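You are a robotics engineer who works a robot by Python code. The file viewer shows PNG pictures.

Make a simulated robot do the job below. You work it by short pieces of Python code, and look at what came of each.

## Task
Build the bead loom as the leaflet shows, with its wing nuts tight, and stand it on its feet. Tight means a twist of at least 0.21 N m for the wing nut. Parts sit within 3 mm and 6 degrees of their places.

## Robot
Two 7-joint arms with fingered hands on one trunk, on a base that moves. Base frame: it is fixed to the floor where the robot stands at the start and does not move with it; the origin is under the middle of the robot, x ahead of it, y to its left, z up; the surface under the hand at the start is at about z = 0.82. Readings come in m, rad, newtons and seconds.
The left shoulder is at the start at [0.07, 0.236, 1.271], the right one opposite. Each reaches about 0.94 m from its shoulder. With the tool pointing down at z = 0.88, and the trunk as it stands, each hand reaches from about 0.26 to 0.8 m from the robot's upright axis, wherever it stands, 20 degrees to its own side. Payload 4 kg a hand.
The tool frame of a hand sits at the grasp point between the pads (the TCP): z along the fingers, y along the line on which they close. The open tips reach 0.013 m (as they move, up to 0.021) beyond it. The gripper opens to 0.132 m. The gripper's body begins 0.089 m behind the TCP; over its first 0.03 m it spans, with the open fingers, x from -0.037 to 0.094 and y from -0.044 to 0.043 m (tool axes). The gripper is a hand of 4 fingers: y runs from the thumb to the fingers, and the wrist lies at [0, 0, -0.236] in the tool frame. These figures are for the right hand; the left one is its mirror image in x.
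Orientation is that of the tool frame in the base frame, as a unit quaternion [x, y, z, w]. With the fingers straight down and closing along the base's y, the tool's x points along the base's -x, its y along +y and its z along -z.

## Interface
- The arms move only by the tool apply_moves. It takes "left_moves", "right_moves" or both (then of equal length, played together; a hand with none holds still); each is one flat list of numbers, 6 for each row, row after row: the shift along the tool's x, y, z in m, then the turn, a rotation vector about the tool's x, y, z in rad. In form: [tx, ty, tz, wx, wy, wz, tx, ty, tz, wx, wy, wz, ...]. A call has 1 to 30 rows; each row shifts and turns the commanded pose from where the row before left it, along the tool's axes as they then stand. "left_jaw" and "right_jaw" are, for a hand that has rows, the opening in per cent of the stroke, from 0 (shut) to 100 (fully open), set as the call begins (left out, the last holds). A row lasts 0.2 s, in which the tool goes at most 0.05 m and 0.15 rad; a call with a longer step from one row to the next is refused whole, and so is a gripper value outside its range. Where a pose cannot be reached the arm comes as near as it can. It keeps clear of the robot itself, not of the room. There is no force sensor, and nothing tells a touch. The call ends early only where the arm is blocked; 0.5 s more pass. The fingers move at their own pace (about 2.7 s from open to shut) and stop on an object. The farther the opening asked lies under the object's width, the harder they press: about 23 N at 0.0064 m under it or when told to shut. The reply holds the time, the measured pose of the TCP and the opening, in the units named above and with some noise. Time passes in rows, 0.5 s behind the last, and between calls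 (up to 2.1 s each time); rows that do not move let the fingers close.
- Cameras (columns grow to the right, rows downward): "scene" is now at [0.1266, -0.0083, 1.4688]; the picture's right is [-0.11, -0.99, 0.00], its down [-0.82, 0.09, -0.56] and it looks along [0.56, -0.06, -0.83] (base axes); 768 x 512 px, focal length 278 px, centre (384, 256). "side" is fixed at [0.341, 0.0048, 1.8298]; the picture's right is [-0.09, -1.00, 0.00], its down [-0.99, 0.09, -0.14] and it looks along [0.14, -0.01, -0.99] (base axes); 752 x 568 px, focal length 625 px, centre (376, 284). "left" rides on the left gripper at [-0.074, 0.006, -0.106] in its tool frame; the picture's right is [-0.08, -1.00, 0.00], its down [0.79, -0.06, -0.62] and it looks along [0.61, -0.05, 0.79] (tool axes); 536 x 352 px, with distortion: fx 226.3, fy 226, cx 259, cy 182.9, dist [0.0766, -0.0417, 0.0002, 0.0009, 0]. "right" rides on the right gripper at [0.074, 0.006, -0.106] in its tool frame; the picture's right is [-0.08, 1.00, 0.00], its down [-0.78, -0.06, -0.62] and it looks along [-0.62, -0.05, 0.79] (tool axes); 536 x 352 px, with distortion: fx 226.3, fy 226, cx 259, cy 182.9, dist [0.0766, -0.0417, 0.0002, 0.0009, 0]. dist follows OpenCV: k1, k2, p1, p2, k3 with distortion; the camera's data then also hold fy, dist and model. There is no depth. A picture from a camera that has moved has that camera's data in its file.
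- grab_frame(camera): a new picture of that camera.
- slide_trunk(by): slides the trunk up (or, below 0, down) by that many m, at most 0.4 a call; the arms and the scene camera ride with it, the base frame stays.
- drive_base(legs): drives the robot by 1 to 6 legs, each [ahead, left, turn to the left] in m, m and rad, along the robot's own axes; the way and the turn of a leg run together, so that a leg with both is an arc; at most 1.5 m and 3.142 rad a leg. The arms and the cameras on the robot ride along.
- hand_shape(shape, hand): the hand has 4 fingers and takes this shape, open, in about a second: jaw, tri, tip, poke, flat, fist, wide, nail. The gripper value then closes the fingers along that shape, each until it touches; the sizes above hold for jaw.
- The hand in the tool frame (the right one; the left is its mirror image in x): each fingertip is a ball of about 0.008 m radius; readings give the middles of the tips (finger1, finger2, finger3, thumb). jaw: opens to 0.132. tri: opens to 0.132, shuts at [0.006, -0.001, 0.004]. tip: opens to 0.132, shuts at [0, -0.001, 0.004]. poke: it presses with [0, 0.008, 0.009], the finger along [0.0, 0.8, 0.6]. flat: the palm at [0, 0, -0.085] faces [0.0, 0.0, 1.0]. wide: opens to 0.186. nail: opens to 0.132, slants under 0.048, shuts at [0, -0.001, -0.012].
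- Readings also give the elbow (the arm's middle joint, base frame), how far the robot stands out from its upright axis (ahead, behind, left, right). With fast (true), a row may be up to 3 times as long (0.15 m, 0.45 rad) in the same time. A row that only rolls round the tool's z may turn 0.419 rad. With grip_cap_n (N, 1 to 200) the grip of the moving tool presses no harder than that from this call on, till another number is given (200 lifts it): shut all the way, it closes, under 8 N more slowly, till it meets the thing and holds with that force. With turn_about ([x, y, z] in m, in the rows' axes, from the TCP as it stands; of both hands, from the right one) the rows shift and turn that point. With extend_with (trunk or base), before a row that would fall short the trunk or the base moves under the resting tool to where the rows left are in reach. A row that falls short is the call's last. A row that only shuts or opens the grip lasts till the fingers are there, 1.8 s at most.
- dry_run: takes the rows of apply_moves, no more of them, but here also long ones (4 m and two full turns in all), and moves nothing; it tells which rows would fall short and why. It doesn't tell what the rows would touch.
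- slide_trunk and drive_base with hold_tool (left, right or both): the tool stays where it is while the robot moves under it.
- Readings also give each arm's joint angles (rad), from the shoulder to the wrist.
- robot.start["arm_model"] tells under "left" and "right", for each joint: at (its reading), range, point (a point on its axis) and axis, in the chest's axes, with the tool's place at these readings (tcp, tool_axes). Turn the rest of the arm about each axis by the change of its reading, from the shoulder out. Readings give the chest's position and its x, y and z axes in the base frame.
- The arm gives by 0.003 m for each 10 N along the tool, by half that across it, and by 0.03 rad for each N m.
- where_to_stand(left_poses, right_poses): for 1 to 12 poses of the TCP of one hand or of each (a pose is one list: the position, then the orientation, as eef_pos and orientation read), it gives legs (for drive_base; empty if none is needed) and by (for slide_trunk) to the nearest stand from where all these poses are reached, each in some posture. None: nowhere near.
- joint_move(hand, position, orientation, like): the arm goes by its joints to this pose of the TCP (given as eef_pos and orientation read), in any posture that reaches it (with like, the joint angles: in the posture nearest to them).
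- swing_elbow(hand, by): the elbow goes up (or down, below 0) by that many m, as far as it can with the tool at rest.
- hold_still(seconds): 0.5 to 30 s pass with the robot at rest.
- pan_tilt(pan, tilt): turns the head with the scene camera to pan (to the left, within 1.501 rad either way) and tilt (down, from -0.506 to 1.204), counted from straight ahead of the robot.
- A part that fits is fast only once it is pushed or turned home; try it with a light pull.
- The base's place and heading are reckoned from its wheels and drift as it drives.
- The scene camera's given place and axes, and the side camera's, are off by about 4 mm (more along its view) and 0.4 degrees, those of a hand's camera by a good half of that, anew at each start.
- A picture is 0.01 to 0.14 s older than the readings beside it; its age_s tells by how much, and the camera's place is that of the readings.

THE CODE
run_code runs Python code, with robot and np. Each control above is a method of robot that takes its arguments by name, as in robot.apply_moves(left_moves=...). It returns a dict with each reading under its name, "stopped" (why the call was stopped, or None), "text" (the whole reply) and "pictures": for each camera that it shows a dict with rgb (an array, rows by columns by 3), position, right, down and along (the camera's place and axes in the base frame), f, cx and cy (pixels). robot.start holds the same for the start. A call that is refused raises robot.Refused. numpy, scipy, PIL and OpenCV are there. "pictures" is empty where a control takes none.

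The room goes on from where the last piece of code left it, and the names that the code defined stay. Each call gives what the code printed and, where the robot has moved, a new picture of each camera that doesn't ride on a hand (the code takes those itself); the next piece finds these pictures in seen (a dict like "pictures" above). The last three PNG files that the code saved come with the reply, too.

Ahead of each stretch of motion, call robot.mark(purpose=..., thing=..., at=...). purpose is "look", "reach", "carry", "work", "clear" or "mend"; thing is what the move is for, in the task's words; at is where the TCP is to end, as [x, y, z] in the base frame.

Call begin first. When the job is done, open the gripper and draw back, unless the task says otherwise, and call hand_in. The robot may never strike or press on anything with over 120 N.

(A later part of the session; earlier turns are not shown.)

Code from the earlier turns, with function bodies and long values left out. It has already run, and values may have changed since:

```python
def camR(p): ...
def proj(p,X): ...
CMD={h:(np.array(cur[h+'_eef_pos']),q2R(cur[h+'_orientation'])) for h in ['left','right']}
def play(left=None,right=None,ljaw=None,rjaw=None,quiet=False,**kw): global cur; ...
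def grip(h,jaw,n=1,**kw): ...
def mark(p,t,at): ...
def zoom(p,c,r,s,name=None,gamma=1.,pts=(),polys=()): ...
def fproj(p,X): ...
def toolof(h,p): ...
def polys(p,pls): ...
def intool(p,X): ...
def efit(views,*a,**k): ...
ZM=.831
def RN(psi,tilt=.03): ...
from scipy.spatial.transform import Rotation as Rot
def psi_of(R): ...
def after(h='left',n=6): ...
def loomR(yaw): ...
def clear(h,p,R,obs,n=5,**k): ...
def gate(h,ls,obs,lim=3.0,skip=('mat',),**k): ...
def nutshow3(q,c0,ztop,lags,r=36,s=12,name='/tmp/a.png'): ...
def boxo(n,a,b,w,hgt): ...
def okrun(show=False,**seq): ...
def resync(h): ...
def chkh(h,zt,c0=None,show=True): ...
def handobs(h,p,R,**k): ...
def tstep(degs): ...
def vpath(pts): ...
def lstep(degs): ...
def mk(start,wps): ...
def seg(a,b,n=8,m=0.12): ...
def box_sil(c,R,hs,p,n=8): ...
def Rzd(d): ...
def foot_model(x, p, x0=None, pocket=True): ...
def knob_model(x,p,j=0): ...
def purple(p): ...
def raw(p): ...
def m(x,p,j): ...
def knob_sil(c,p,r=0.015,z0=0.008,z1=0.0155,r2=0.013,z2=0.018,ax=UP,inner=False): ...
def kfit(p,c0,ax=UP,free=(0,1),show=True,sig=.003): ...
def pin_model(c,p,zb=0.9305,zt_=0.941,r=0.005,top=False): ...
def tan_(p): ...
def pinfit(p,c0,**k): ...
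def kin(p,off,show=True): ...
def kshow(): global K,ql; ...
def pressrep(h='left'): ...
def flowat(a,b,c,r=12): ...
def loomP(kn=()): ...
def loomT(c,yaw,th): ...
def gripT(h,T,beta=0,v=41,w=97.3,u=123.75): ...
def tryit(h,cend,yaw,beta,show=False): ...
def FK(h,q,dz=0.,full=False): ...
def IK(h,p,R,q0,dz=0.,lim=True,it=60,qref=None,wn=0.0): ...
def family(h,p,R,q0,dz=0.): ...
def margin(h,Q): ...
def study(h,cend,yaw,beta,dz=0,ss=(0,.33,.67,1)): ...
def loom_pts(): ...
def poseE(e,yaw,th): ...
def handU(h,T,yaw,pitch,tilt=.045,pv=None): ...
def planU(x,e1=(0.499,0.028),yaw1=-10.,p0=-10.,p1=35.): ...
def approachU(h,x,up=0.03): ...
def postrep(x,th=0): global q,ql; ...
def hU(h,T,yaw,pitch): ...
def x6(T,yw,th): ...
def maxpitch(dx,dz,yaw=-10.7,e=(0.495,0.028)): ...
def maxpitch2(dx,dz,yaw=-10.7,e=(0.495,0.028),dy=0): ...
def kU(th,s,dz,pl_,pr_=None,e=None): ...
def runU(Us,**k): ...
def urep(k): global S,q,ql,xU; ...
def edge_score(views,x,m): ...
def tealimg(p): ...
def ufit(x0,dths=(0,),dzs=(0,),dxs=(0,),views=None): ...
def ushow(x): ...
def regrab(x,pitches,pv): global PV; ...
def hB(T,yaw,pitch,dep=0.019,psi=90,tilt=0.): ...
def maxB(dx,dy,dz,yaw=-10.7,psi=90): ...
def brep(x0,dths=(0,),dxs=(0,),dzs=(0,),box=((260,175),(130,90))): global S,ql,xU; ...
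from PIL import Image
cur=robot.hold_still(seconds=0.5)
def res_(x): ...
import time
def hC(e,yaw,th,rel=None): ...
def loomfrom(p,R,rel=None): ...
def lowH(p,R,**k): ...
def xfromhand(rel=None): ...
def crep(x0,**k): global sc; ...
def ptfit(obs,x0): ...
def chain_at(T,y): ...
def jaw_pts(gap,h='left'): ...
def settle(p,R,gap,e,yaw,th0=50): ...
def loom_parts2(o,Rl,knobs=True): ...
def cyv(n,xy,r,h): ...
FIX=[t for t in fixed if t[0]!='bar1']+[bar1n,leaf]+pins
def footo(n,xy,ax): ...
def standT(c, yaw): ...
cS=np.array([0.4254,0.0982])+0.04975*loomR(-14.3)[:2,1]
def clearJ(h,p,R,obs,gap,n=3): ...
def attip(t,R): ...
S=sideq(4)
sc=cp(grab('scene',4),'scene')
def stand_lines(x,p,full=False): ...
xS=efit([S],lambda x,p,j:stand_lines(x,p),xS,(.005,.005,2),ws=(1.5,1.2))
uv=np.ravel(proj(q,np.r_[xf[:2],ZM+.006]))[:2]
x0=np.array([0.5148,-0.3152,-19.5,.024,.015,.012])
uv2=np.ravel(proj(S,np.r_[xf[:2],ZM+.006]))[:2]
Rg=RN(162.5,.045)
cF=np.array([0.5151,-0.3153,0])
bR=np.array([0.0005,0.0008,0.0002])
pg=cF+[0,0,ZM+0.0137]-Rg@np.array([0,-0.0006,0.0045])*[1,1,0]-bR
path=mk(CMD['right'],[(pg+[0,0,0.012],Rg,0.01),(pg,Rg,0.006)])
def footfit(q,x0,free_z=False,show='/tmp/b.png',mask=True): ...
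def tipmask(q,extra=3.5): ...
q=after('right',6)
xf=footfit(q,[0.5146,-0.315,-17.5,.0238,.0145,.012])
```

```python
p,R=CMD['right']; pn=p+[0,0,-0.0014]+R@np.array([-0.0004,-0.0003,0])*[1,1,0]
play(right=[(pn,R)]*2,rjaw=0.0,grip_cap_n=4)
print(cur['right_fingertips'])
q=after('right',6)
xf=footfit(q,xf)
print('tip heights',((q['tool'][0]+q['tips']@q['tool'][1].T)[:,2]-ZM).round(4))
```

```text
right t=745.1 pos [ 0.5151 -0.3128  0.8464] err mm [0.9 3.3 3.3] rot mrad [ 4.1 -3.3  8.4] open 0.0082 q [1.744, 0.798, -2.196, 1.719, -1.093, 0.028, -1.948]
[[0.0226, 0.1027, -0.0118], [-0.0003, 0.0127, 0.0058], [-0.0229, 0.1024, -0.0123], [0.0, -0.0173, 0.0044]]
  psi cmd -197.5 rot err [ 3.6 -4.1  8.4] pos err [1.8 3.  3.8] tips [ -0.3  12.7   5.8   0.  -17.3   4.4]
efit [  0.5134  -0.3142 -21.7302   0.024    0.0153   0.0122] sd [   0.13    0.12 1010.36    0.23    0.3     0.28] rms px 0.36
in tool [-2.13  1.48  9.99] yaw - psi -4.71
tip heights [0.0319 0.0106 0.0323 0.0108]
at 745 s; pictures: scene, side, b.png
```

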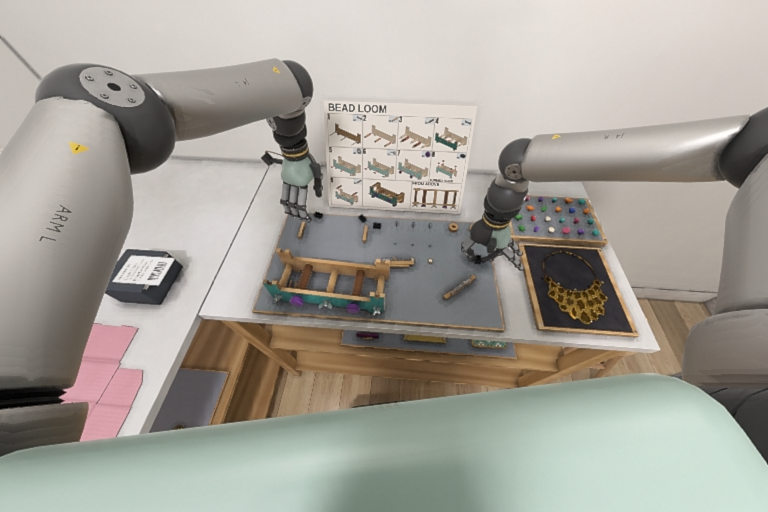

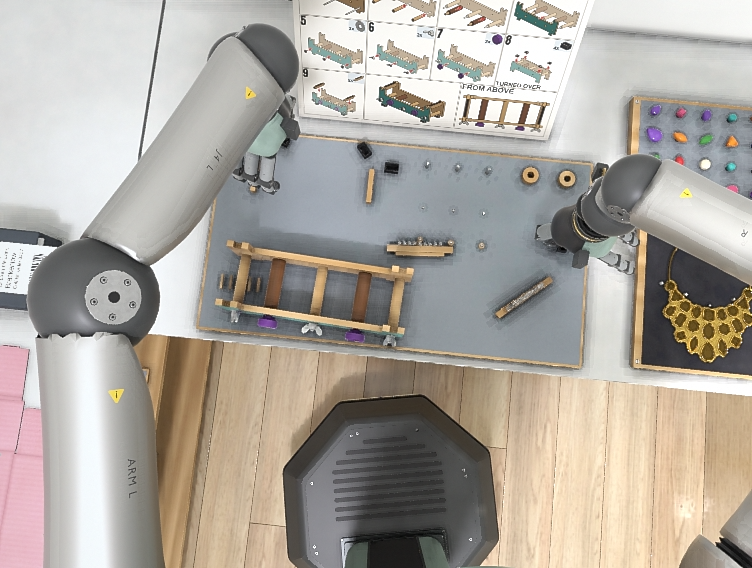

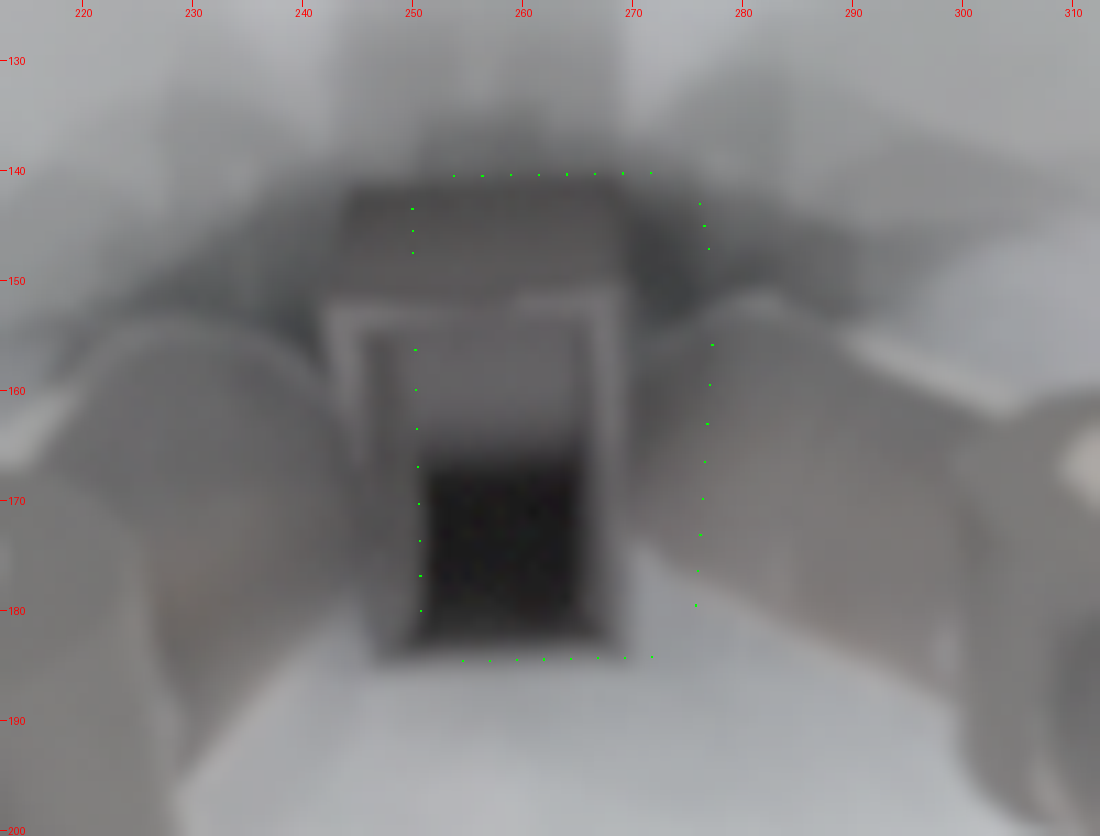

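```python
p,R=CMD['right']
path=[(p+[0,0,z],R) for z in (0.003,0.007,0.014,0.022,0.03)]
mark('carry','foot',path[-1][0])
play(right=path)
print(cur['right_fingertips'])
q=after('right',8)
zoom(q,(259,162),(50,38),11,'/tmp/b.png',gamma=0.5)
def SP(x,u,w,hgt=0.):  # point of the standing loom, mm
    o,R=standT(x[:2],x[2]); return o+R@np.array([u,hgt-32,w])*1e-3
psiS=90+xS[2]
for D1 in (70,85,100,115):
    print('D1',D1)
    obs=loom_parts2(*standT(xS[:2],xS[2]))+[t for t in FIX if t[0]!='mat']
    for w in (4.85,94.65):
        P=SP(xS,110+D1,w); print(' R',P.round(4),[clear('right',P+[0,0,.014],RN(psiS,.045),obs,2,gap=g_,spare=sp) for g_,sp in ((0.022,.103),(0.015,.078))])
    x2=np.r_[xS[:2]+D1*1e-3*loomR(xS[2])[:2,0],xS[2]]; obs=loom_parts2(*standT(x2[:2],x2[2]))+[t for t in FIX if t[0]!='mat']
    for w in (4.85,94.65):
        P=SP(x2,-110-70,w); print(' L',P.round(4),clearJ('left',P+[0,0,.014],RN(psiS,.045),obs,.022,2),clearJ('left',P+[0,0,.014],RN(psiS,.045),obs,.0,1))
```

```text
right t=746.5 pos [ 0.5152 -0.3162  0.8726] err mm [ 1.  -0.1 -0.5] rot mrad [ 0.3 -0.8  4.1] open 0.0095 q [1.799, 0.817, -2.178, 1.756, -1.152, 0.054, -1.936]
[[0.0224, 0.0891, -0.0027], [-0.0003, 0.0131, 0.0051], [-0.0225, 0.0897, -0.0022], [0.0003, -0.0147, 0.0039]]
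  psi cmd -197.5 rot err [-1.4 -0.   4.4] pos err [1.5 0.4 0.3] tips [ -0.3  13.1   5.1   0.3 -14.7   3.9]
D1 70
 R [ 0.4724 -0.0995  0.831 ] [[(np.float64(7.0), 'teal', [-23.0, 84.0, -39.0]), (np.float64(7.8), 'teal post', [-23.0, 81.0, -43.0])], [(np.float64(10.4), 'teal', [-23.0, 78.0, 4.0]), (np.float64(12.4), 'bar1', [-0.0, -24.0, -10.0])]]
 R [ 0.3851 -0.0781  0.831 ] [[(np.float64(12.5), 'teal post', [-33.0, 0.0, -93.0]), (np.float64(32.3), 'nut2', [-0.0, 32.0, -15.0])], [(np.float64(12.5), 'teal post', [-33.0, 0.0, -93.0]), (np.float64(31.9), 'nut2', [-0.0, 31.0, -20.0])]]
 L [0.5414 0.1822 0.831 ] [(9.3, 'rail3', 'f2.0'), (10.3, 'rail4', 'f2.0')] [(9.4, 'wood', 'f3.0')]
 L [0.4542 0.2035 0.831 ] [(0.7, 'rail3', 'th.0'), (5.0, 'rail4', 'th.0')] [(8.5, 'nut0', 'f3.1')]
D1 85
 R [ 0.4688 -0.1141  0.831 ] [[(np.float64(11.9), 'bar1', [-0.0, -27.0, -10.0]), (np.float64(21.9), 'teal', [-23.0, 84.0, -39.0])], [(np.float64(14.3), 'bar1', [-0.0, -24.0, -10.0]), (np.float64(22.6), 'wood post', [-33.0, 0.0, -93.0])]]
 R [ 0.3816 -0.0927  0.831 ] [[(np.float64(22.6), 'teal post', [-33.0, 0.0, -93.0]), (np.float64(43.6), 'teal', [-23.0, 38.0, -81.0])], [(np.float64(22.6), 'teal post', [-33.0, 0.0, -93.0]), (np.float64(40.2), 'teal', [-23.0, 40.0, -72.0])]]
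 L [0.5379 0.1676 0.831 ] [(8.7, 'rail4', 'f2.0'), (9.4, 'rail3', 'f1.0')] [(9.4, 'wood', 'f3.0')]
 L [0.4506 0.189  0.831 ] [(1.6, 'rail4', 'th.0'), (9.7, 'rail3', 'th.0')] [(8.5, 'nut0', 'f3.1')]
D1 100
 R [ 0.4652 -0.1286  0.831 ] [[(np.float64(14.3), 'bar1', [-0.0, -27.0, -10.0]), (np.float64(27.1), 'peg', [-0.0, -37.0, -26.0])], [(np.float64(16.7), 'bar1', [-0.0, -26.0, -13.0]), (np.float64(28.6), 'peg', [-0.0, -34.0, -26.0])]]
 R [ 0.378  -0.1073  0.831 ] [[(np.float64(35.9), 'teal post', [-33.0, 0.0, -93.0]), (np.float64(52.4), 'wood post', [-33.0, -40.0, -93.0])], [(np.float64(35.9), 'teal post', [-33.0, 0.0, -93.0]), (np.float64(50.6), 'teal', [-23.0, 40.0, -72.0])]]
 L [0.5343 0.153  0.831 ] [(8.6, 'rail4', 'f1.0'), (11.6, 'rail3', 'f1.0')] [(9.4, 'wood', 'f3.0')]
 L [0.4471 0.1744 0.831 ] [(10.0, 'nut0', 'f3.0'), (10.6, 'rail4', 'th.0')] [(8.5, 'nut0', 'f3.1')]
D1 115
 R [ 0.4616 -0.1432  0.831 ] [[(np.float64(22.4), 'bar1', [-0.0, -27.0, -10.0]), (np.float64(32.1), 'peg', [-0.0, -37.0, -26.0])], [(np.float64(24.2), 'bar1', [-0.0, -26.0, -13.0]), (np.float64(33.5), 'peg', [-0.0, -38.0, -30.0])]]
 R [ 0.3744 -0.1218  0.831 ] [[(np.float64(48.7), 'teal post', [-60.0, 12.0, -124.0]), (np.float64(52.6), 'bar2', [-0.0, -37.0, -26.0])], [(np.float64(48.7), 'teal post', [-60.0, 12.0, -124.0]), (np.float64(53.1), 'bar2', [-0.0, -38.0, -30.0])]]
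 L [0.5307 0.1384 0.831 ] [(11.2, 'rail4', 'f1.0'), (12.5, 'wood post', 'body')] [(9.4, 'wood', 'f3.0')]
 L [0.4435 0.1598 0.831 ] [(10.0, 'nut0', 'f3.0'), (12.5, 'teal post', 'body')] [(8.5, 'nut0', 'f3.1')]
at 747 s; pictures: scene, side, b.png
```

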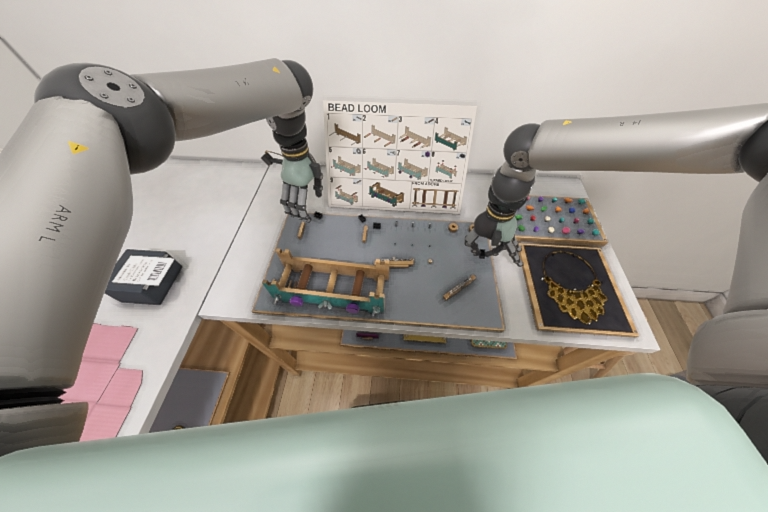

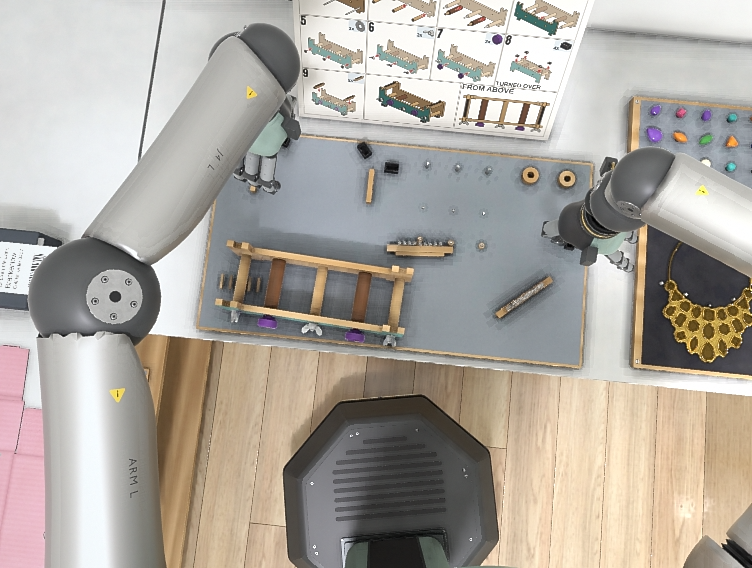

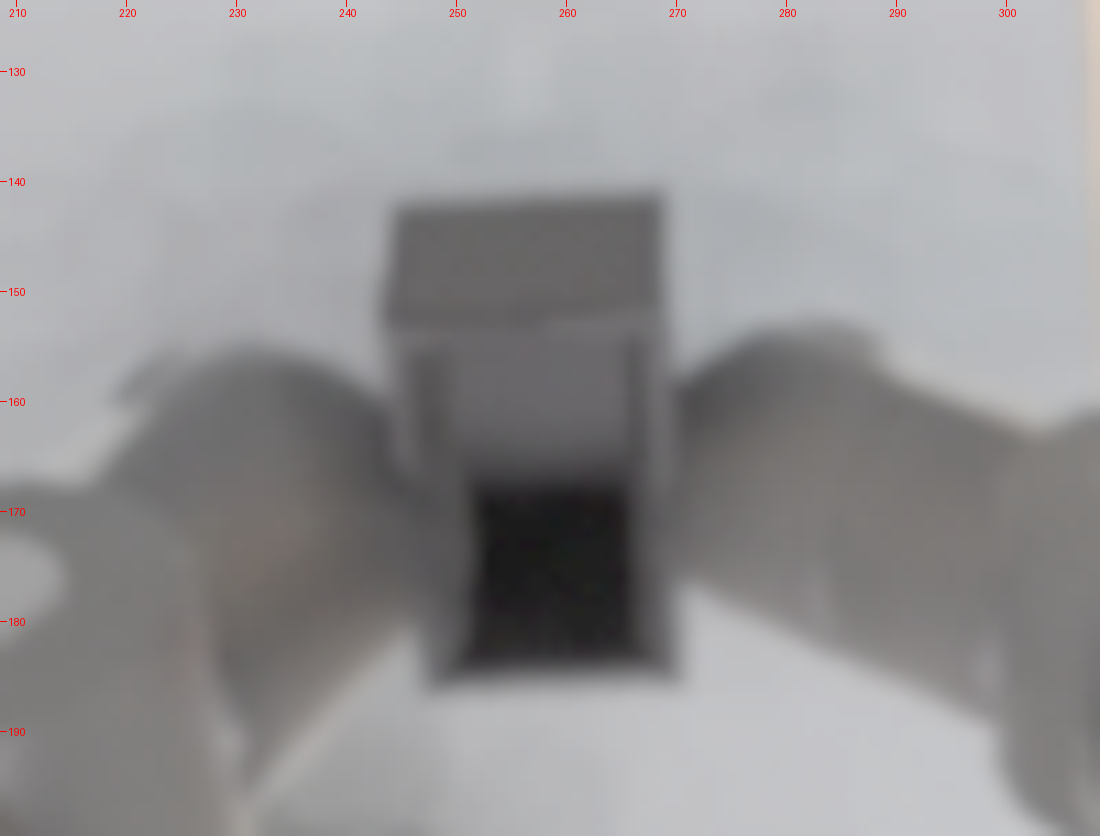

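```python
def held_model(x,p,x0):
    """foot in the tool frame: x,y,z of centre, yaw(deg), pitch(rad about y), roll (about x), L,W,H"""
    t,R=p['tool']
    def T(x): return t+R@x[:3],R@Rot.from_euler('zyx',[np.radians(x[3]),x[4],x[5]]).as_matrix()
    c,Rf=T(x); c0,R0=T(x0); hs=np.array(x[6:9])/2; hs0=np.array(x0[6:9])/2; e=R0.T@(p['position']-c0); out=[]
    for k in range(3):
        i,j=[a for a in range(3) if a!=k]
        for si in (1,-1):
            for sj in (1,-1):
                if (si*e[i]>hs0[i])!=(sj*e[j]>hs0[j]):
                    a=np.zeros(3); a[i]=si*hs[i]; a[j]=sj*hs[j]; b=a.copy(); a[k]=-hs[k]; b[k]=hs[k]; out.append(seg(c+Rf@a,c+Rf@b,(14,10,5)[k],0.06 if k==0 else .15))
    return out
def heldfit(q,x0=None,show='/tmp/b.png',sgn=1):
    x0=np.array(x0 if x0 is not None else [-.0015*sgn,-.001,.0092,0,0,.045,.0239,.0147,.012]); p_=raw(q); p_['mask']=tipmask(q,1.5)
    x=efit([p_],lambda x,p,j:held_model(x,p,x0),x0,(.003,.003,.0003,5,.02,.02,.0003,.0004,.0002),ws=(4,3,2.5),verbose=False)
    print('held: xyz',(x[:3]*1e3).round(2),'yaw',x[3].round(2),'pitch,roll',x[4:6].round(3),'size',(x[6:]*1e3).round(2))
    if show: zoom(q,(259,162),(50,38),11,show,gamma=0.5,polys=polys(q,held_model(x,q,x)))
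    return x
xh=heldfit(q)
ywR=xS[2]+1.2; CR=SP(xS,215,49.75-6); vR=loomR(ywR)[:,1]
PR1=CR+0.0449*vR; PR2=CR-0.0449*vR; print(PR1,PR2)
def place_pose(P,yaw,xh,hgt,tilt=.045):
    R=RN(90+yaw+xh[3],tilt); return np.r_[P[:2],ZM+hgt]-(R@xh[:3])*[1,1,0],R
g=place_pose(PR1,ywR,xh,0.026)
Rf=g[1]@Rot.from_euler('z',xh[3],degrees=True).as_matrix(); print('foot axis',np.degrees(np.arctan2(Rf[1,0],Rf[0,0]))%180,'want',(90+ywR))
bR=np.array([0.0008,0.0003,0.])
p,R=CMD['right']
path=mk(CMD['right'],[(p+[-0.005,0.03,0.016],RN(148,.045),0.03,0.135),(g[0]+[0.005,-0.03,0.03],RN(92,.045),0.03,0.135),(g[0]-bR,g[1],0.02,0.12)])
obsS=loom_parts2(*standT(xS[:2],xS[2]))+[t for t in FIX if t[0]!='mat']
gate('right',path,obsS,gap=0.015,spare=0.078)
assert okrun(right=path)
mark('carry','foot',PR1+[0,0,.015])
play(right=path)
q=after('right',8); xh=heldfit(q,xh)
zoom(q,(268,176),(268,176),3,'/tmp/a.png',gamma=0.8,polys=polys(q,stand_lines(xS,q)))
```

```text
held: xyz [-2.2  -1.83  9.16] yaw 1.24 pitch,roll [-0.002 -0.   ] size [24.17 14.57 12.02]
[ 0.4701 -0.134   0.831 ] [ 0.3824 -0.1145  0.831 ]
foot axis 77.42405349329151 want 77.42279419580198
rows 14 worst (np.float64(22.3), 'bar1', [-0.0, -19.0, -0.0])
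right t=749.7 pos [ 0.4668 -0.1345  0.8573] err mm [-0.6  1.7  0.3] rot mrad [-1.5  0.6  0.9] open 0.0095 q [1.634, 0.518, -1.969, 1.857, -1.208, -0.009, -0.058]
  psi cmd 78.7 rot err [-3.2  0.4  2.7] pos err [0.5 1.3 0.1] tips [ -0.3  13.1   5.1   0.3 -14.7   3.9]
held: xyz [-2.14 -1.77  9.09] yaw 1.05 pitch,roll [-0.002 -0.013] size [24.46 14.79 12.04]
at 750 s; pictures: scene, side, b.png, a.png
```

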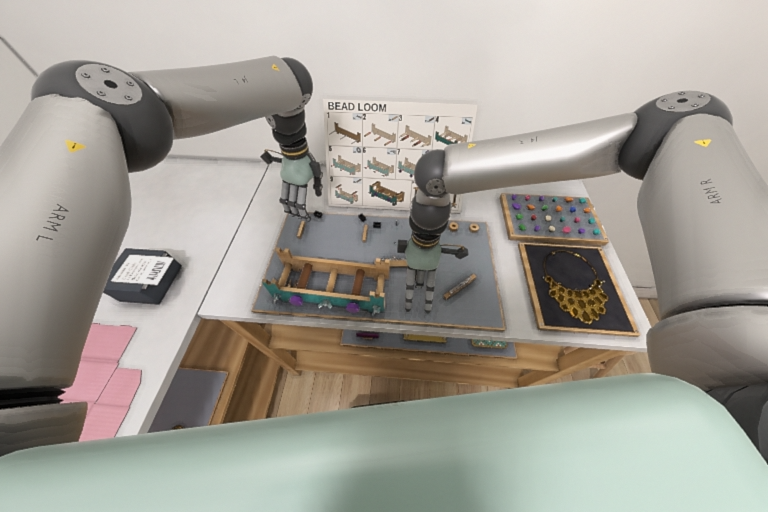

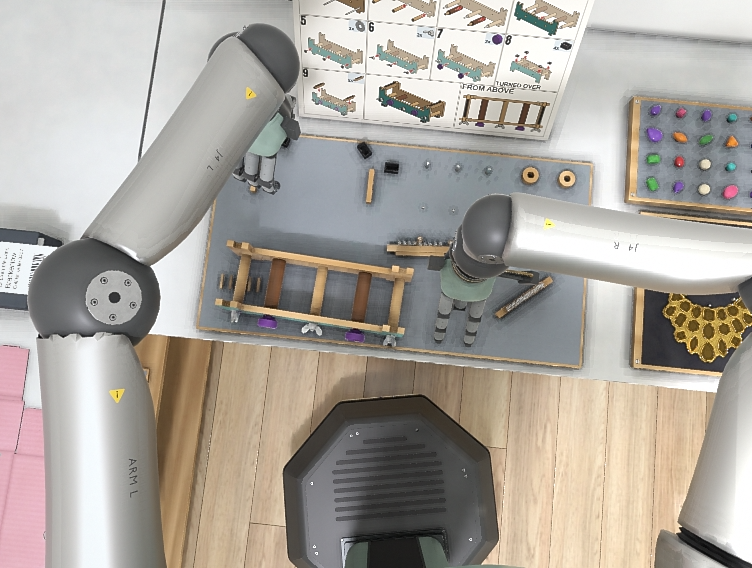

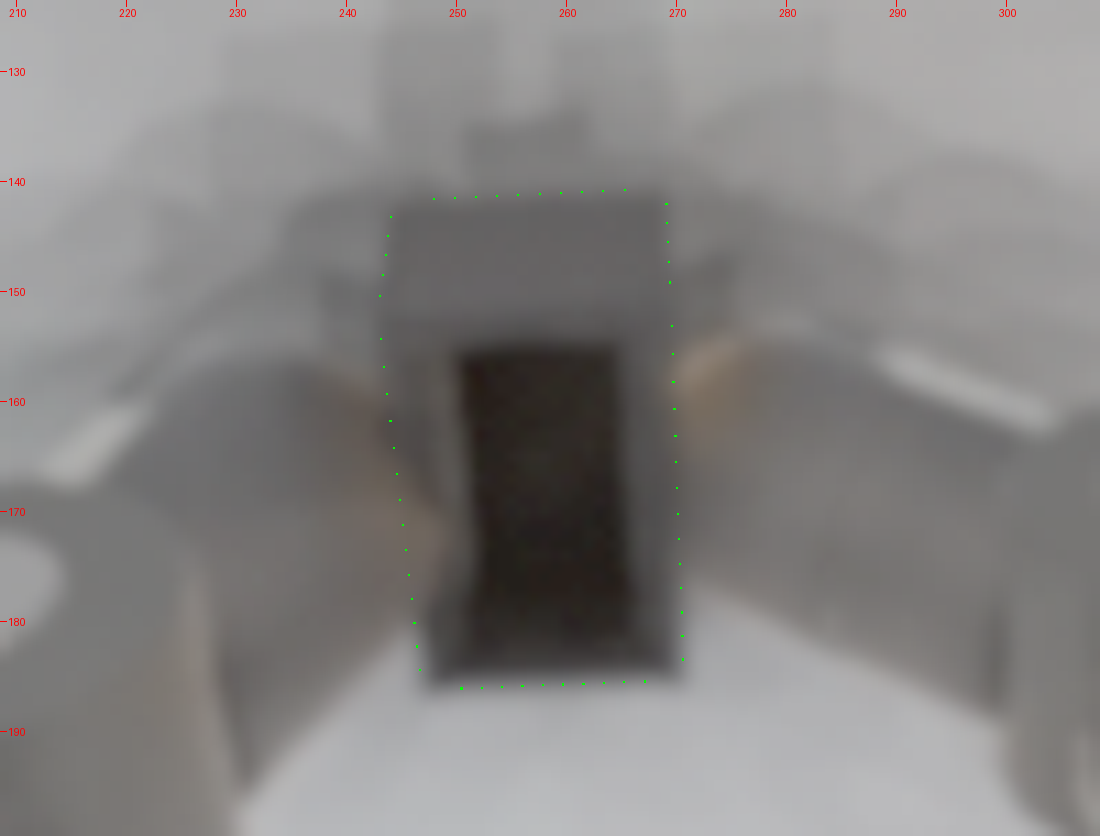

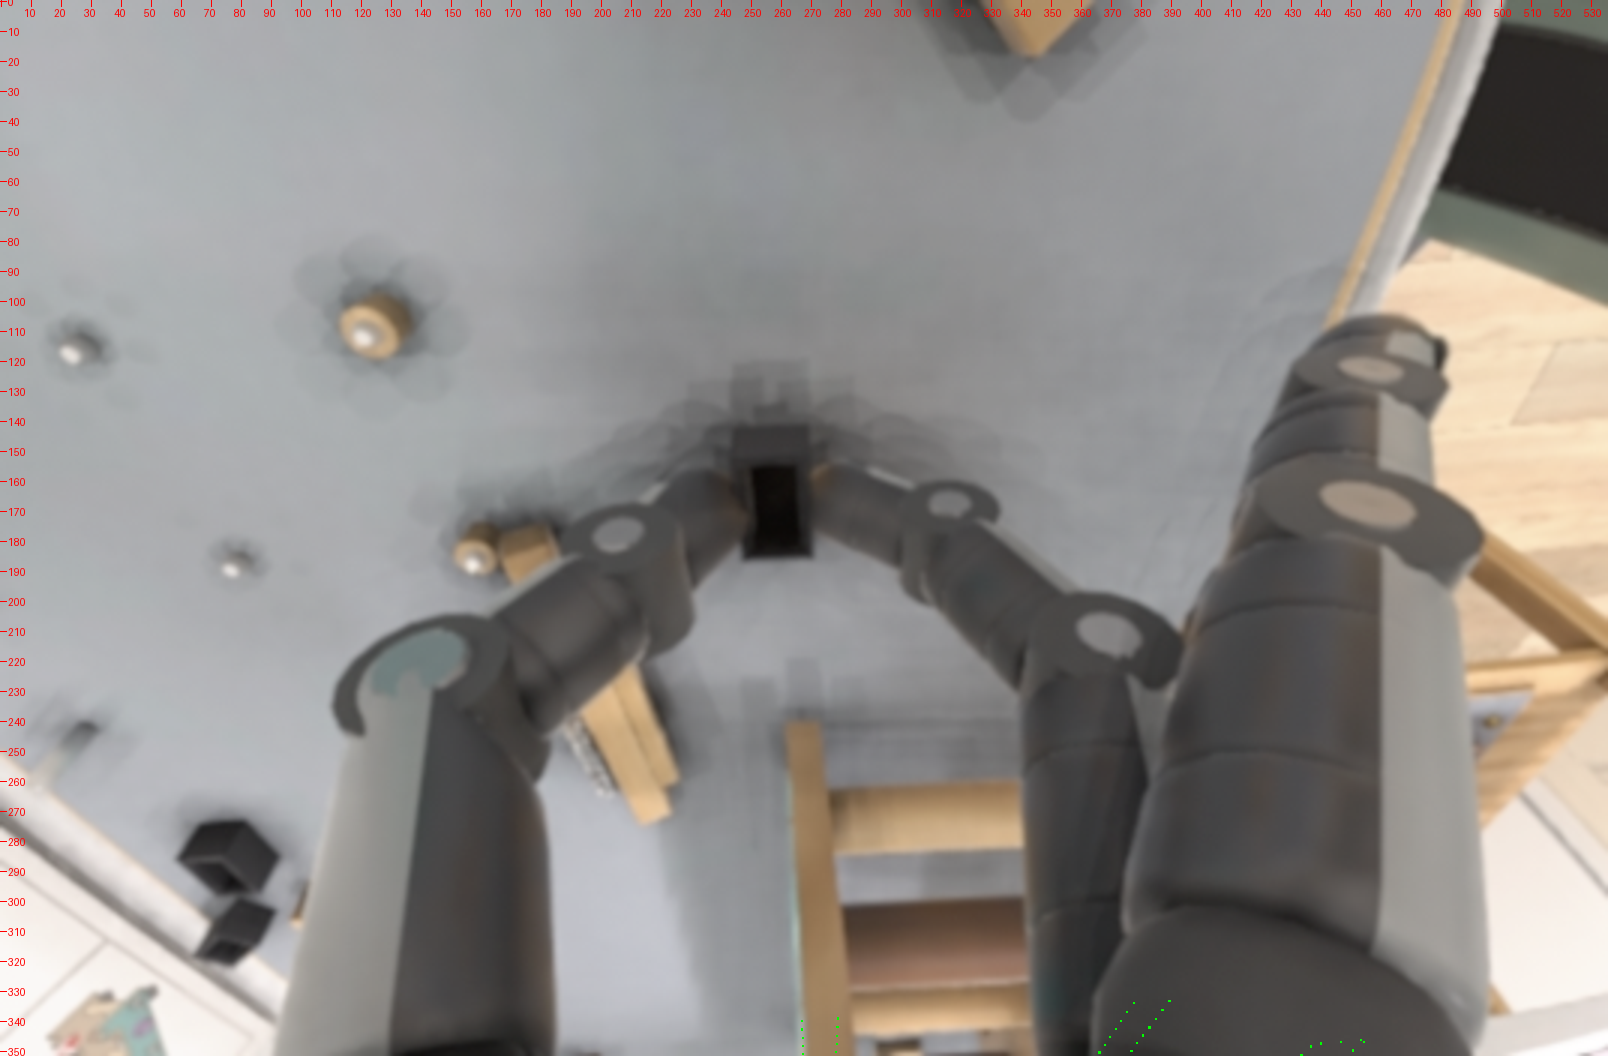

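```python
def look2(h,n=24,show=True):
    ps=[robot.grab_frame(camera=h)['pictures'][h] for i in range(n)]
    p=dict(ps[-1]); p['rgb']=np.clip(np.mean([a['rgb'].astype(float) for a in ps],0)+.5,0,255).astype(np.uint8)
    P=np.array([a['position'] for a in ps]); Rs=Rot.from_matrix([camR(a) for a in ps]); Rm=Rs.mean()
    p['position']=P.mean(0); p['right'],p['down'],p['along']=Rm.as_matrix().T
    t,R=toolof(h,p); p['tool']=(t,R); p['tips']=np.array(cur[h+'_fingertips']); p['cmd']=CMD[h]; p['sd']=(P.std(0)*1e3,(Rs*Rm.inv()).as_rotvec().std(0)*1e3)
    if show: print('  psi',round(psi_of(R)%360,2),'tcp',t.round(5),'pos err',((t-CMD[h][0])*1e3).round(2),'rot err',(Rot.from_matrix(R@CMD[h][1].T).as_rotvec()*1e3).round(1),'tips',(p['tips'][[1,3]].ravel()*1e3).round(1))
    return p
t_=time.time()
for i in range(3):
    q=look2('right',24); print(q['sd'])
print(time.time()-t_)
for i in range(2):
    x0=xh.copy(); x0[5]=-0.02; xh=heldfit(q,x0)
```

```text
psi 78.86 tcp [ 0.468  -0.1352  0.8569] pos err [ 0.54  1.   -0.11] rot err [-4.   0.4  3.6] tips [ -0.3  13.1   5.1   0.3 -14.7   3.9]
(array([0., 0., 0.]), array([0., 0., 0.]))
  psi 78.86 tcp [ 0.468  -0.1352  0.8569] pos err [ 0.54  1.   -0.11] rot err [-4.   0.4  3.6] tips [ -0.3  13.1   5.1   0.3 -14.7   3.9]
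(array([0., 0., 0.]), array([0., 0., 0.]))
  psi 78.86 tcp [ 0.468  -0.1352  0.8569] pos err [ 0.54  1.   -0.11] rot err [-4.   0.4  3.6] tips [ -0.3  13.1   5.1   0.3 -14.7   3.9]
(array([0., 0., 0.]), array([0., 0., 0.]))
17.55687642097473
held: xyz [-2.13 -1.74  9.08] yaw 0.86 pitch,roll [ 0.003 -0.02 ] size [24.53 14.8  12.01]
held: xyz [-2.14 -1.76  9.08] yaw 0.86 pitch,roll [ 0.008 -0.021] size [24.58 14.81 11.98]
at 750 s; pictures: b.png
```

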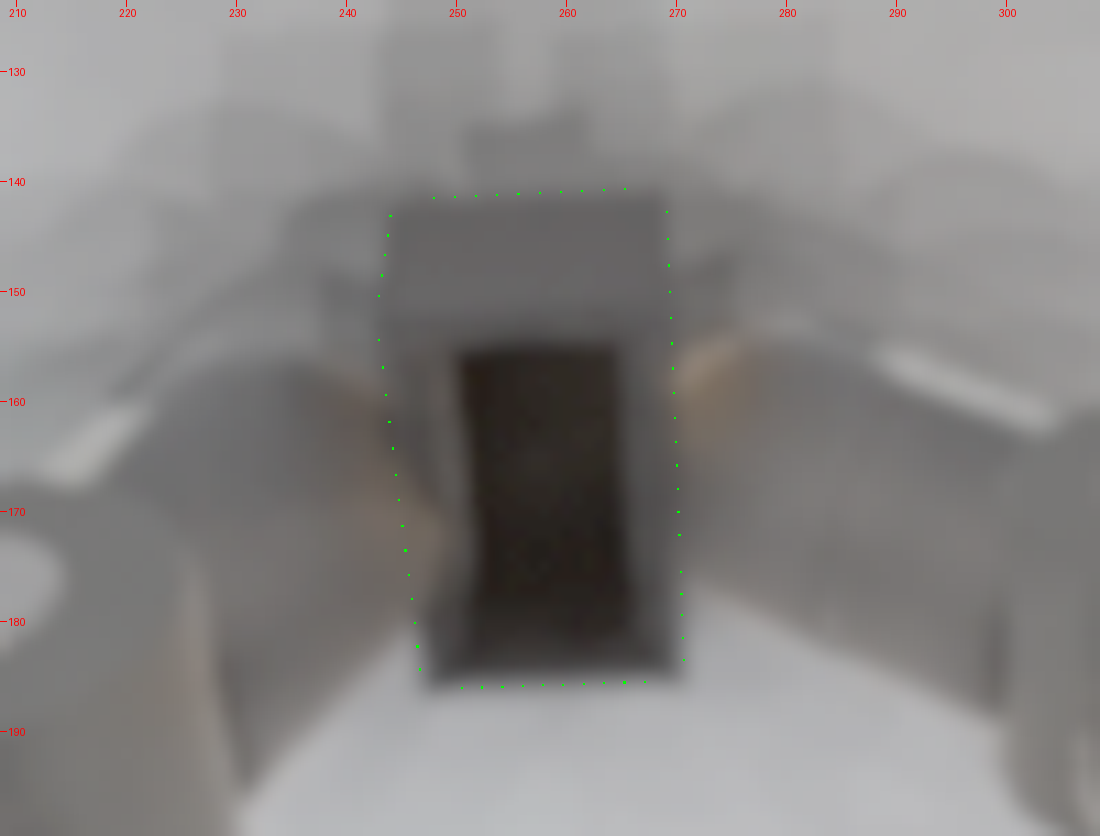

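```python
g=place_pose(PR1,ywR-0.2,xh,0.0152,tilt=-0.018); bR=np.array([0.0004,0.001,0.])
path=mk(CMD['right'],[(g[0]-bR+[0,0,0.003],g[1],0.004,.04),(g[0]-bR,g[1],0.0015)])
assert okrun(right=path)
play(right=path)
q=look2('right',8); xh2=heldfit(q,xh)
zoom(q,(268,176),(268,176),3,'/tmp/a.png',gamma=0.8)
```

```text
right t=750.9 pos [ 0.4681 -0.1361  0.8466] err mm [0.8 0.6 0.4] rot mrad [ 4.4 -2.4  3.9] open 0.0095 q [1.616, 0.527, -1.981, 1.901, -1.185, -0.108, -0.021]
  psi 78.38 tcp [ 0.4682 -0.1359  0.8464] pos err [0.82 0.77 0.15] rot err [ 4.6 -0.5  5.3] tips [ -0.3  13.1   5.1   0.3 -14.7   3.9]
held: xyz [-2.16 -1.74  9.07] yaw 0.36 pitch,roll [ 0.007 -0.021] size [24.62 14.87 11.99]
at 751 s; pictures: scene, side, b.png, a.png
```

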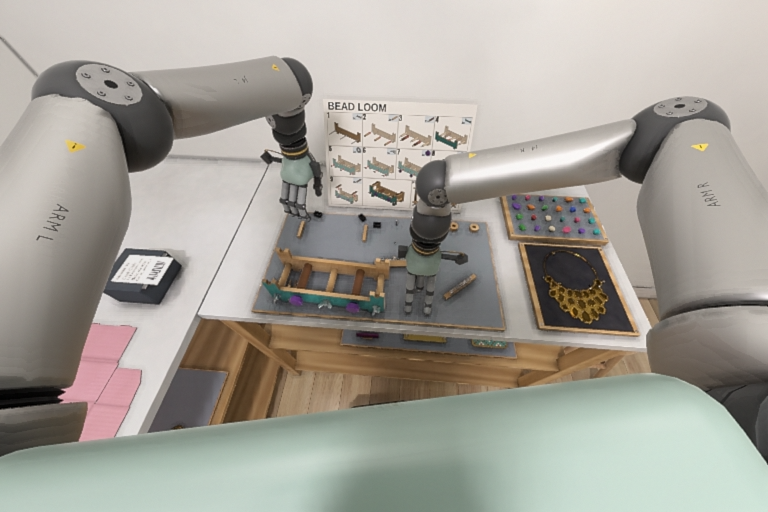

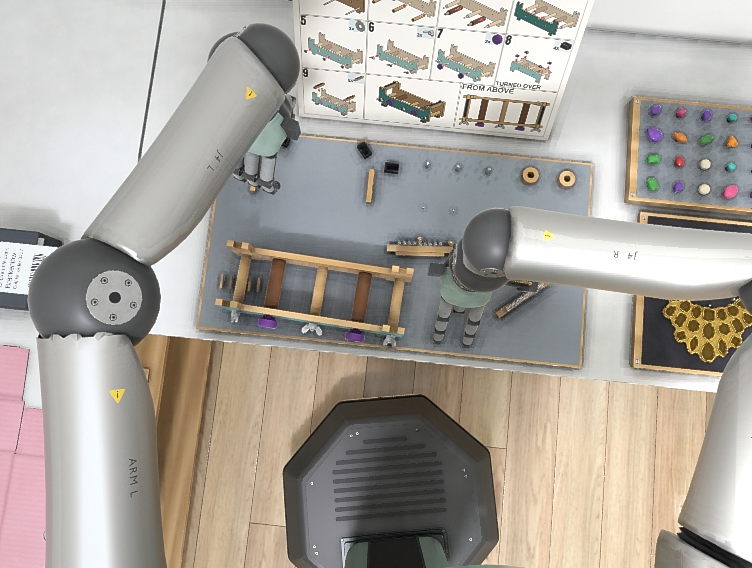

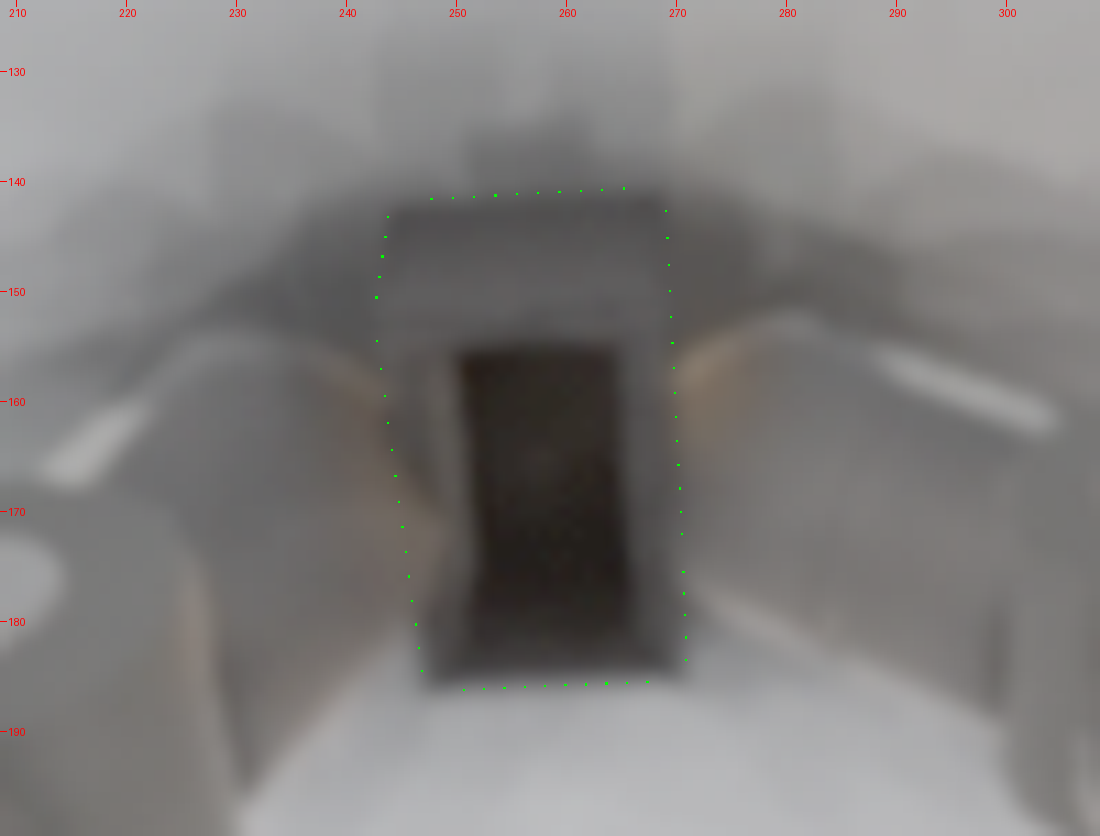

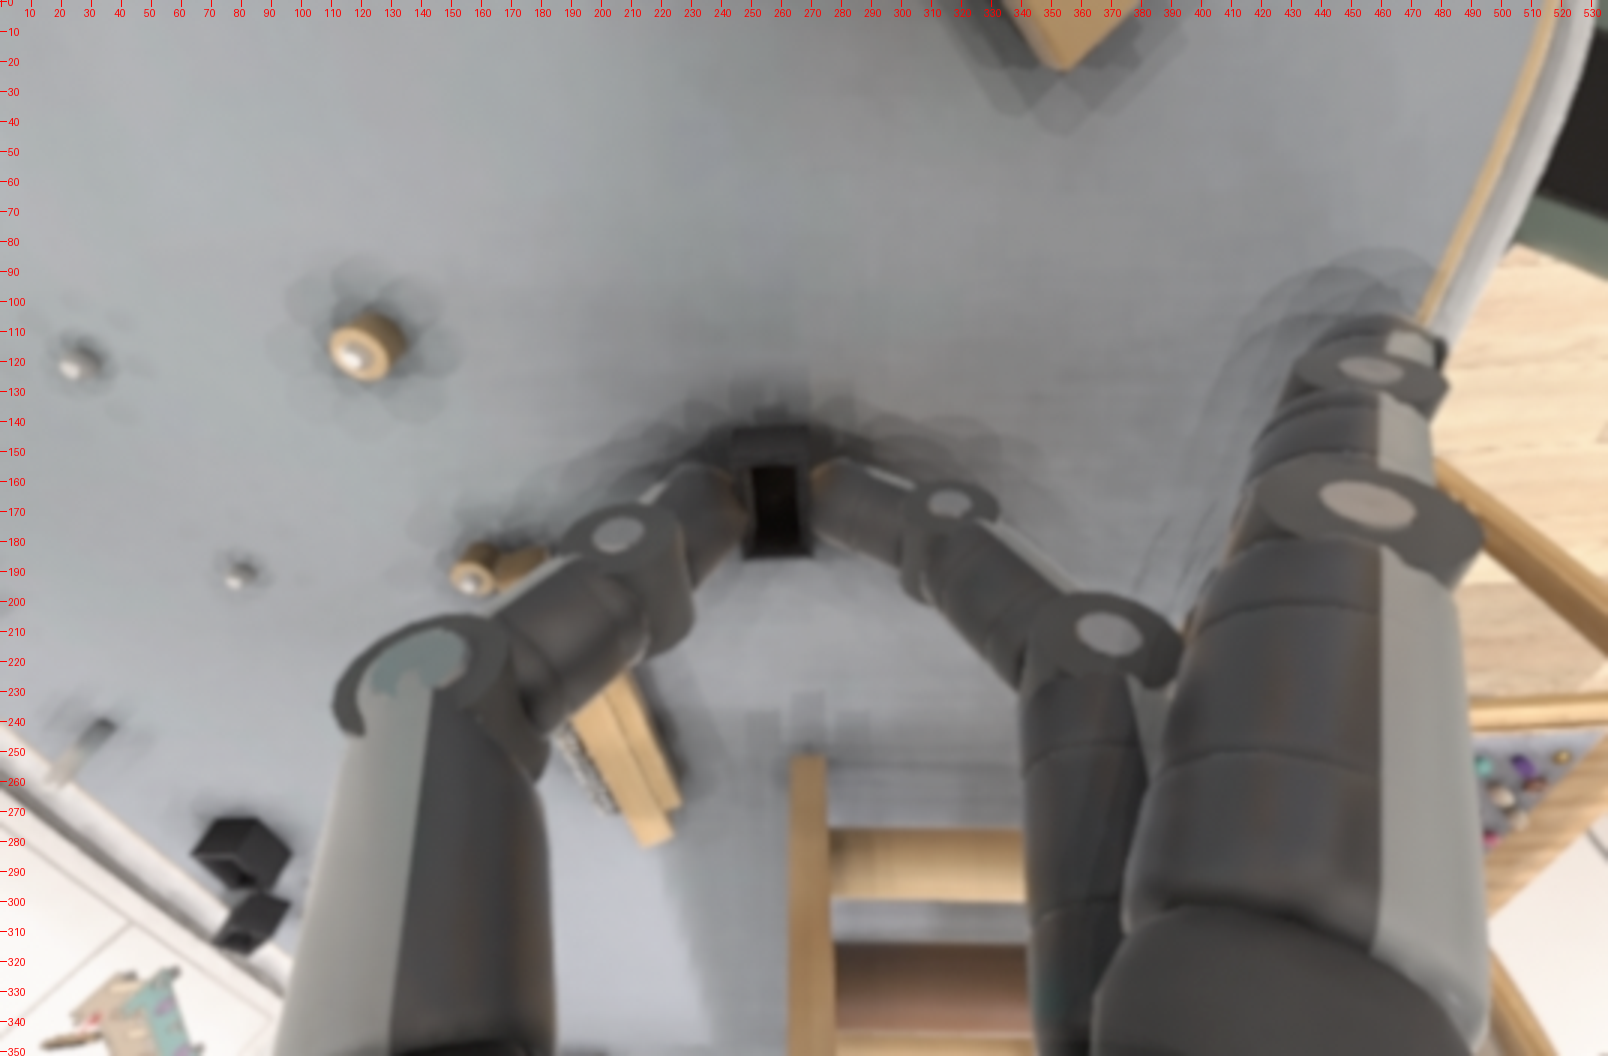

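```python
p,R=CMD['right']
play(right=[(p+[0,0,-0.001],R)])
q=look2('right',8); xh2=heldfit(q,xh)
```

```text
right t=751.4 pos [ 0.4669 -0.1356  0.8455] err mm [-0.4  1.1  0.3] rot mrad [ 4.4 -2.4  3.9] open 0.0095 q [1.614, 0.527, -1.983, 1.899, -1.183, -0.11, -0.023]
  psi 78.48 tcp [ 0.4683 -0.1361  0.8449] pos err [ 0.93  0.57 -0.33] rot err [ 3.4 -0.9  7.1] tips [ -0.3  13.1   5.1   0.3 -14.7   3.9]
held: xyz [-2.2  -1.74  9.08] yaw 0.64 pitch,roll [ 0.008 -0.021] size [24.58 14.87 11.97]
at 751 s; pictures: scene, side, b.png
```

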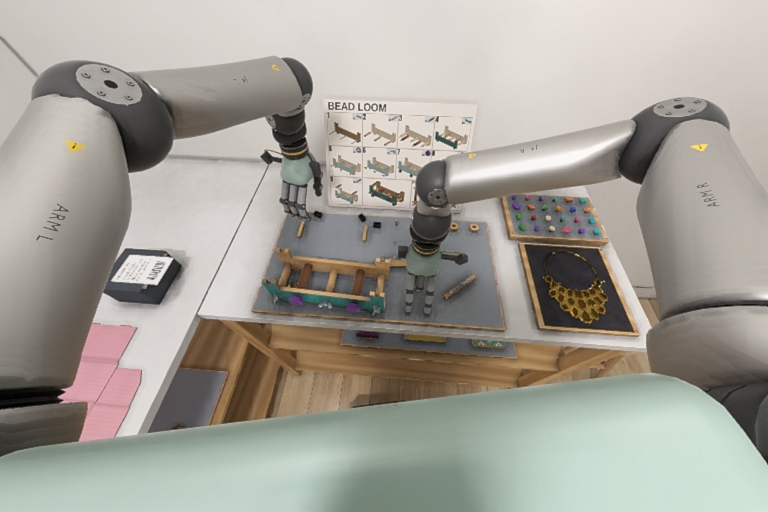

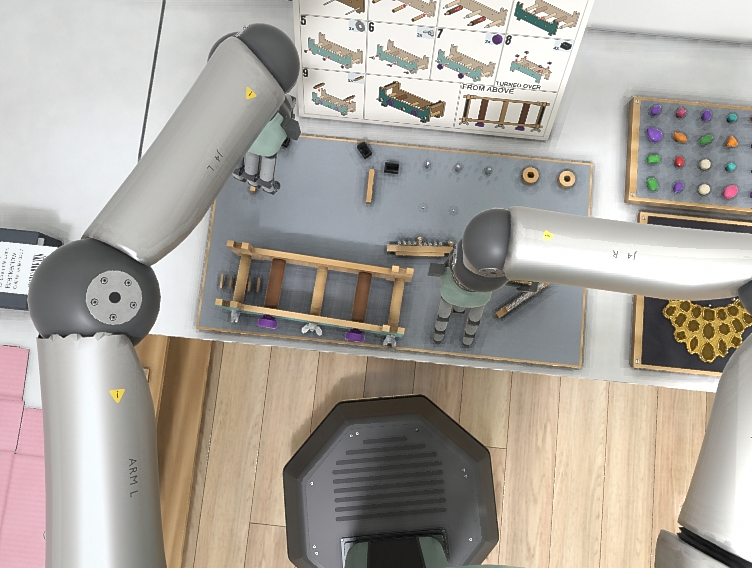

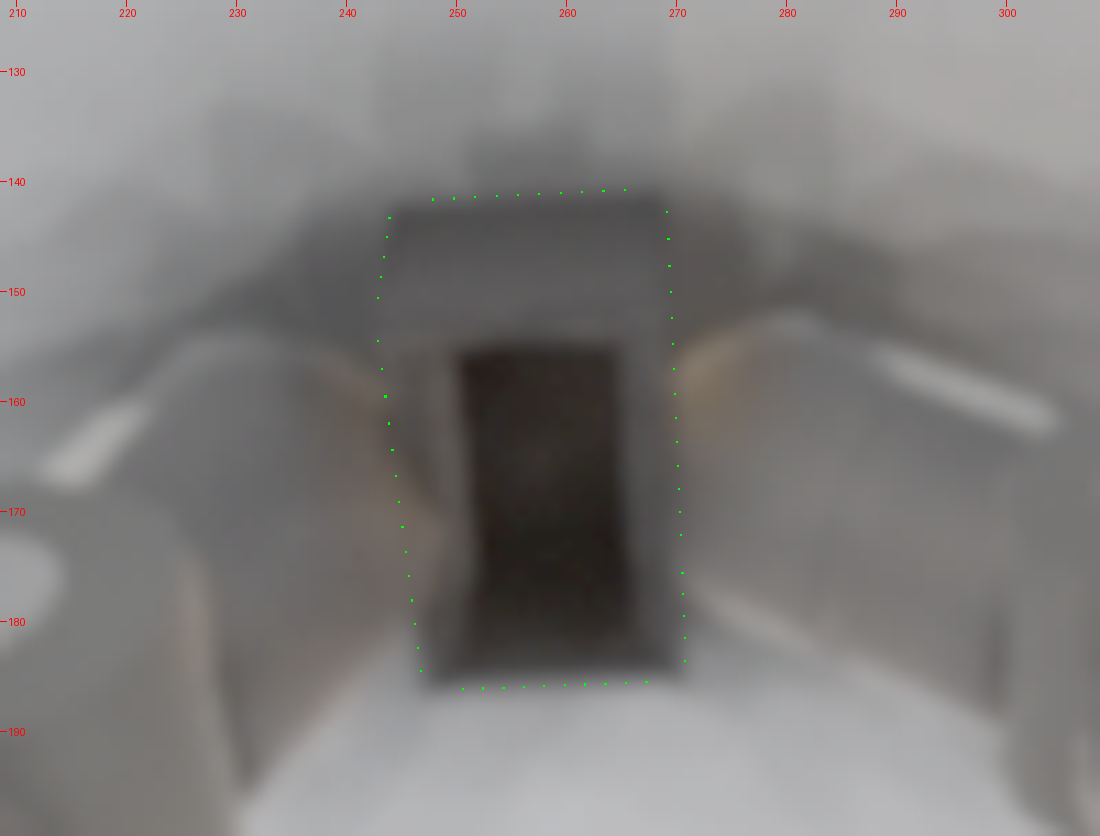

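```python
p,R=CMD['right']
play(right=[(p+[0,0,-0.0009],R)])
qa=look2('right',8); xh2=heldfit(qa,xh,show=None)
mark('clear','foot',p+[0,0,.04])
grip('right',0.022)
q=look2('right',10)
xf1=footfit(q,[PR1[0],PR1[1],90+ywR,.024,.0146,.012])
xh3=heldfit(q,xh2,show=None)
print(PR1, 90+ywR)
```

```text
right t=751.9 pos [ 0.468  -0.1356  0.8458] err mm [0.7 1.1 1.5] rot mrad [ 4.4 -2.4  3.9] open 0.0096 q [1.613, 0.525, -1.983, 1.895, -1.183, -0.11, -0.023]
  psi 78.32 tcp [ 0.4682 -0.1349  0.8447] pos err [0.87 1.77 0.38] rot err [ 2.  -1.3  4.2] tips [ -0.5  11.7   5.2   0.3 -14.7   3.9]
held: xyz [-2.17 -1.7   9.08] yaw 0.47 pitch,roll [ 0.009 -0.025] size [24.56 14.98 11.97]
right t=753.4 pos [ 0.468  -0.1356  0.8458] err mm [0.7 1.1 1.5] rot mrad [ 4.4 -2.4  3.9] open 0.0238 q [1.613, 0.525, -1.983, 1.895, -1.183, -0.11, -0.023]
  psi 78.32 tcp [ 0.4682 -0.135   0.8447] pos err [0.86 1.67 0.37] rot err [ 2.  -1.2  4.2] tips [ -0.1  20.1   4.1  -0.1 -20.8   4.1]
efit [ 0.4704 -0.1341 76.8436  0.0241  0.0149  0.012 ] sd [  0.08   0.11 492.87   0.22   0.13   0.25] rms px 0.39
in tool [-1.38 -1.79  7.71] yaw - psi -1.48
held: xyz [-2.29 -1.88  9.08] yaw 1.2 pitch,roll [ 0.006 -0.016] size [24.61 15.05 11.89]
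[ 0.4701 -0.134   0.831 ] 77.42279419580198
at 753 s; pictures: scene, side, b.png
```

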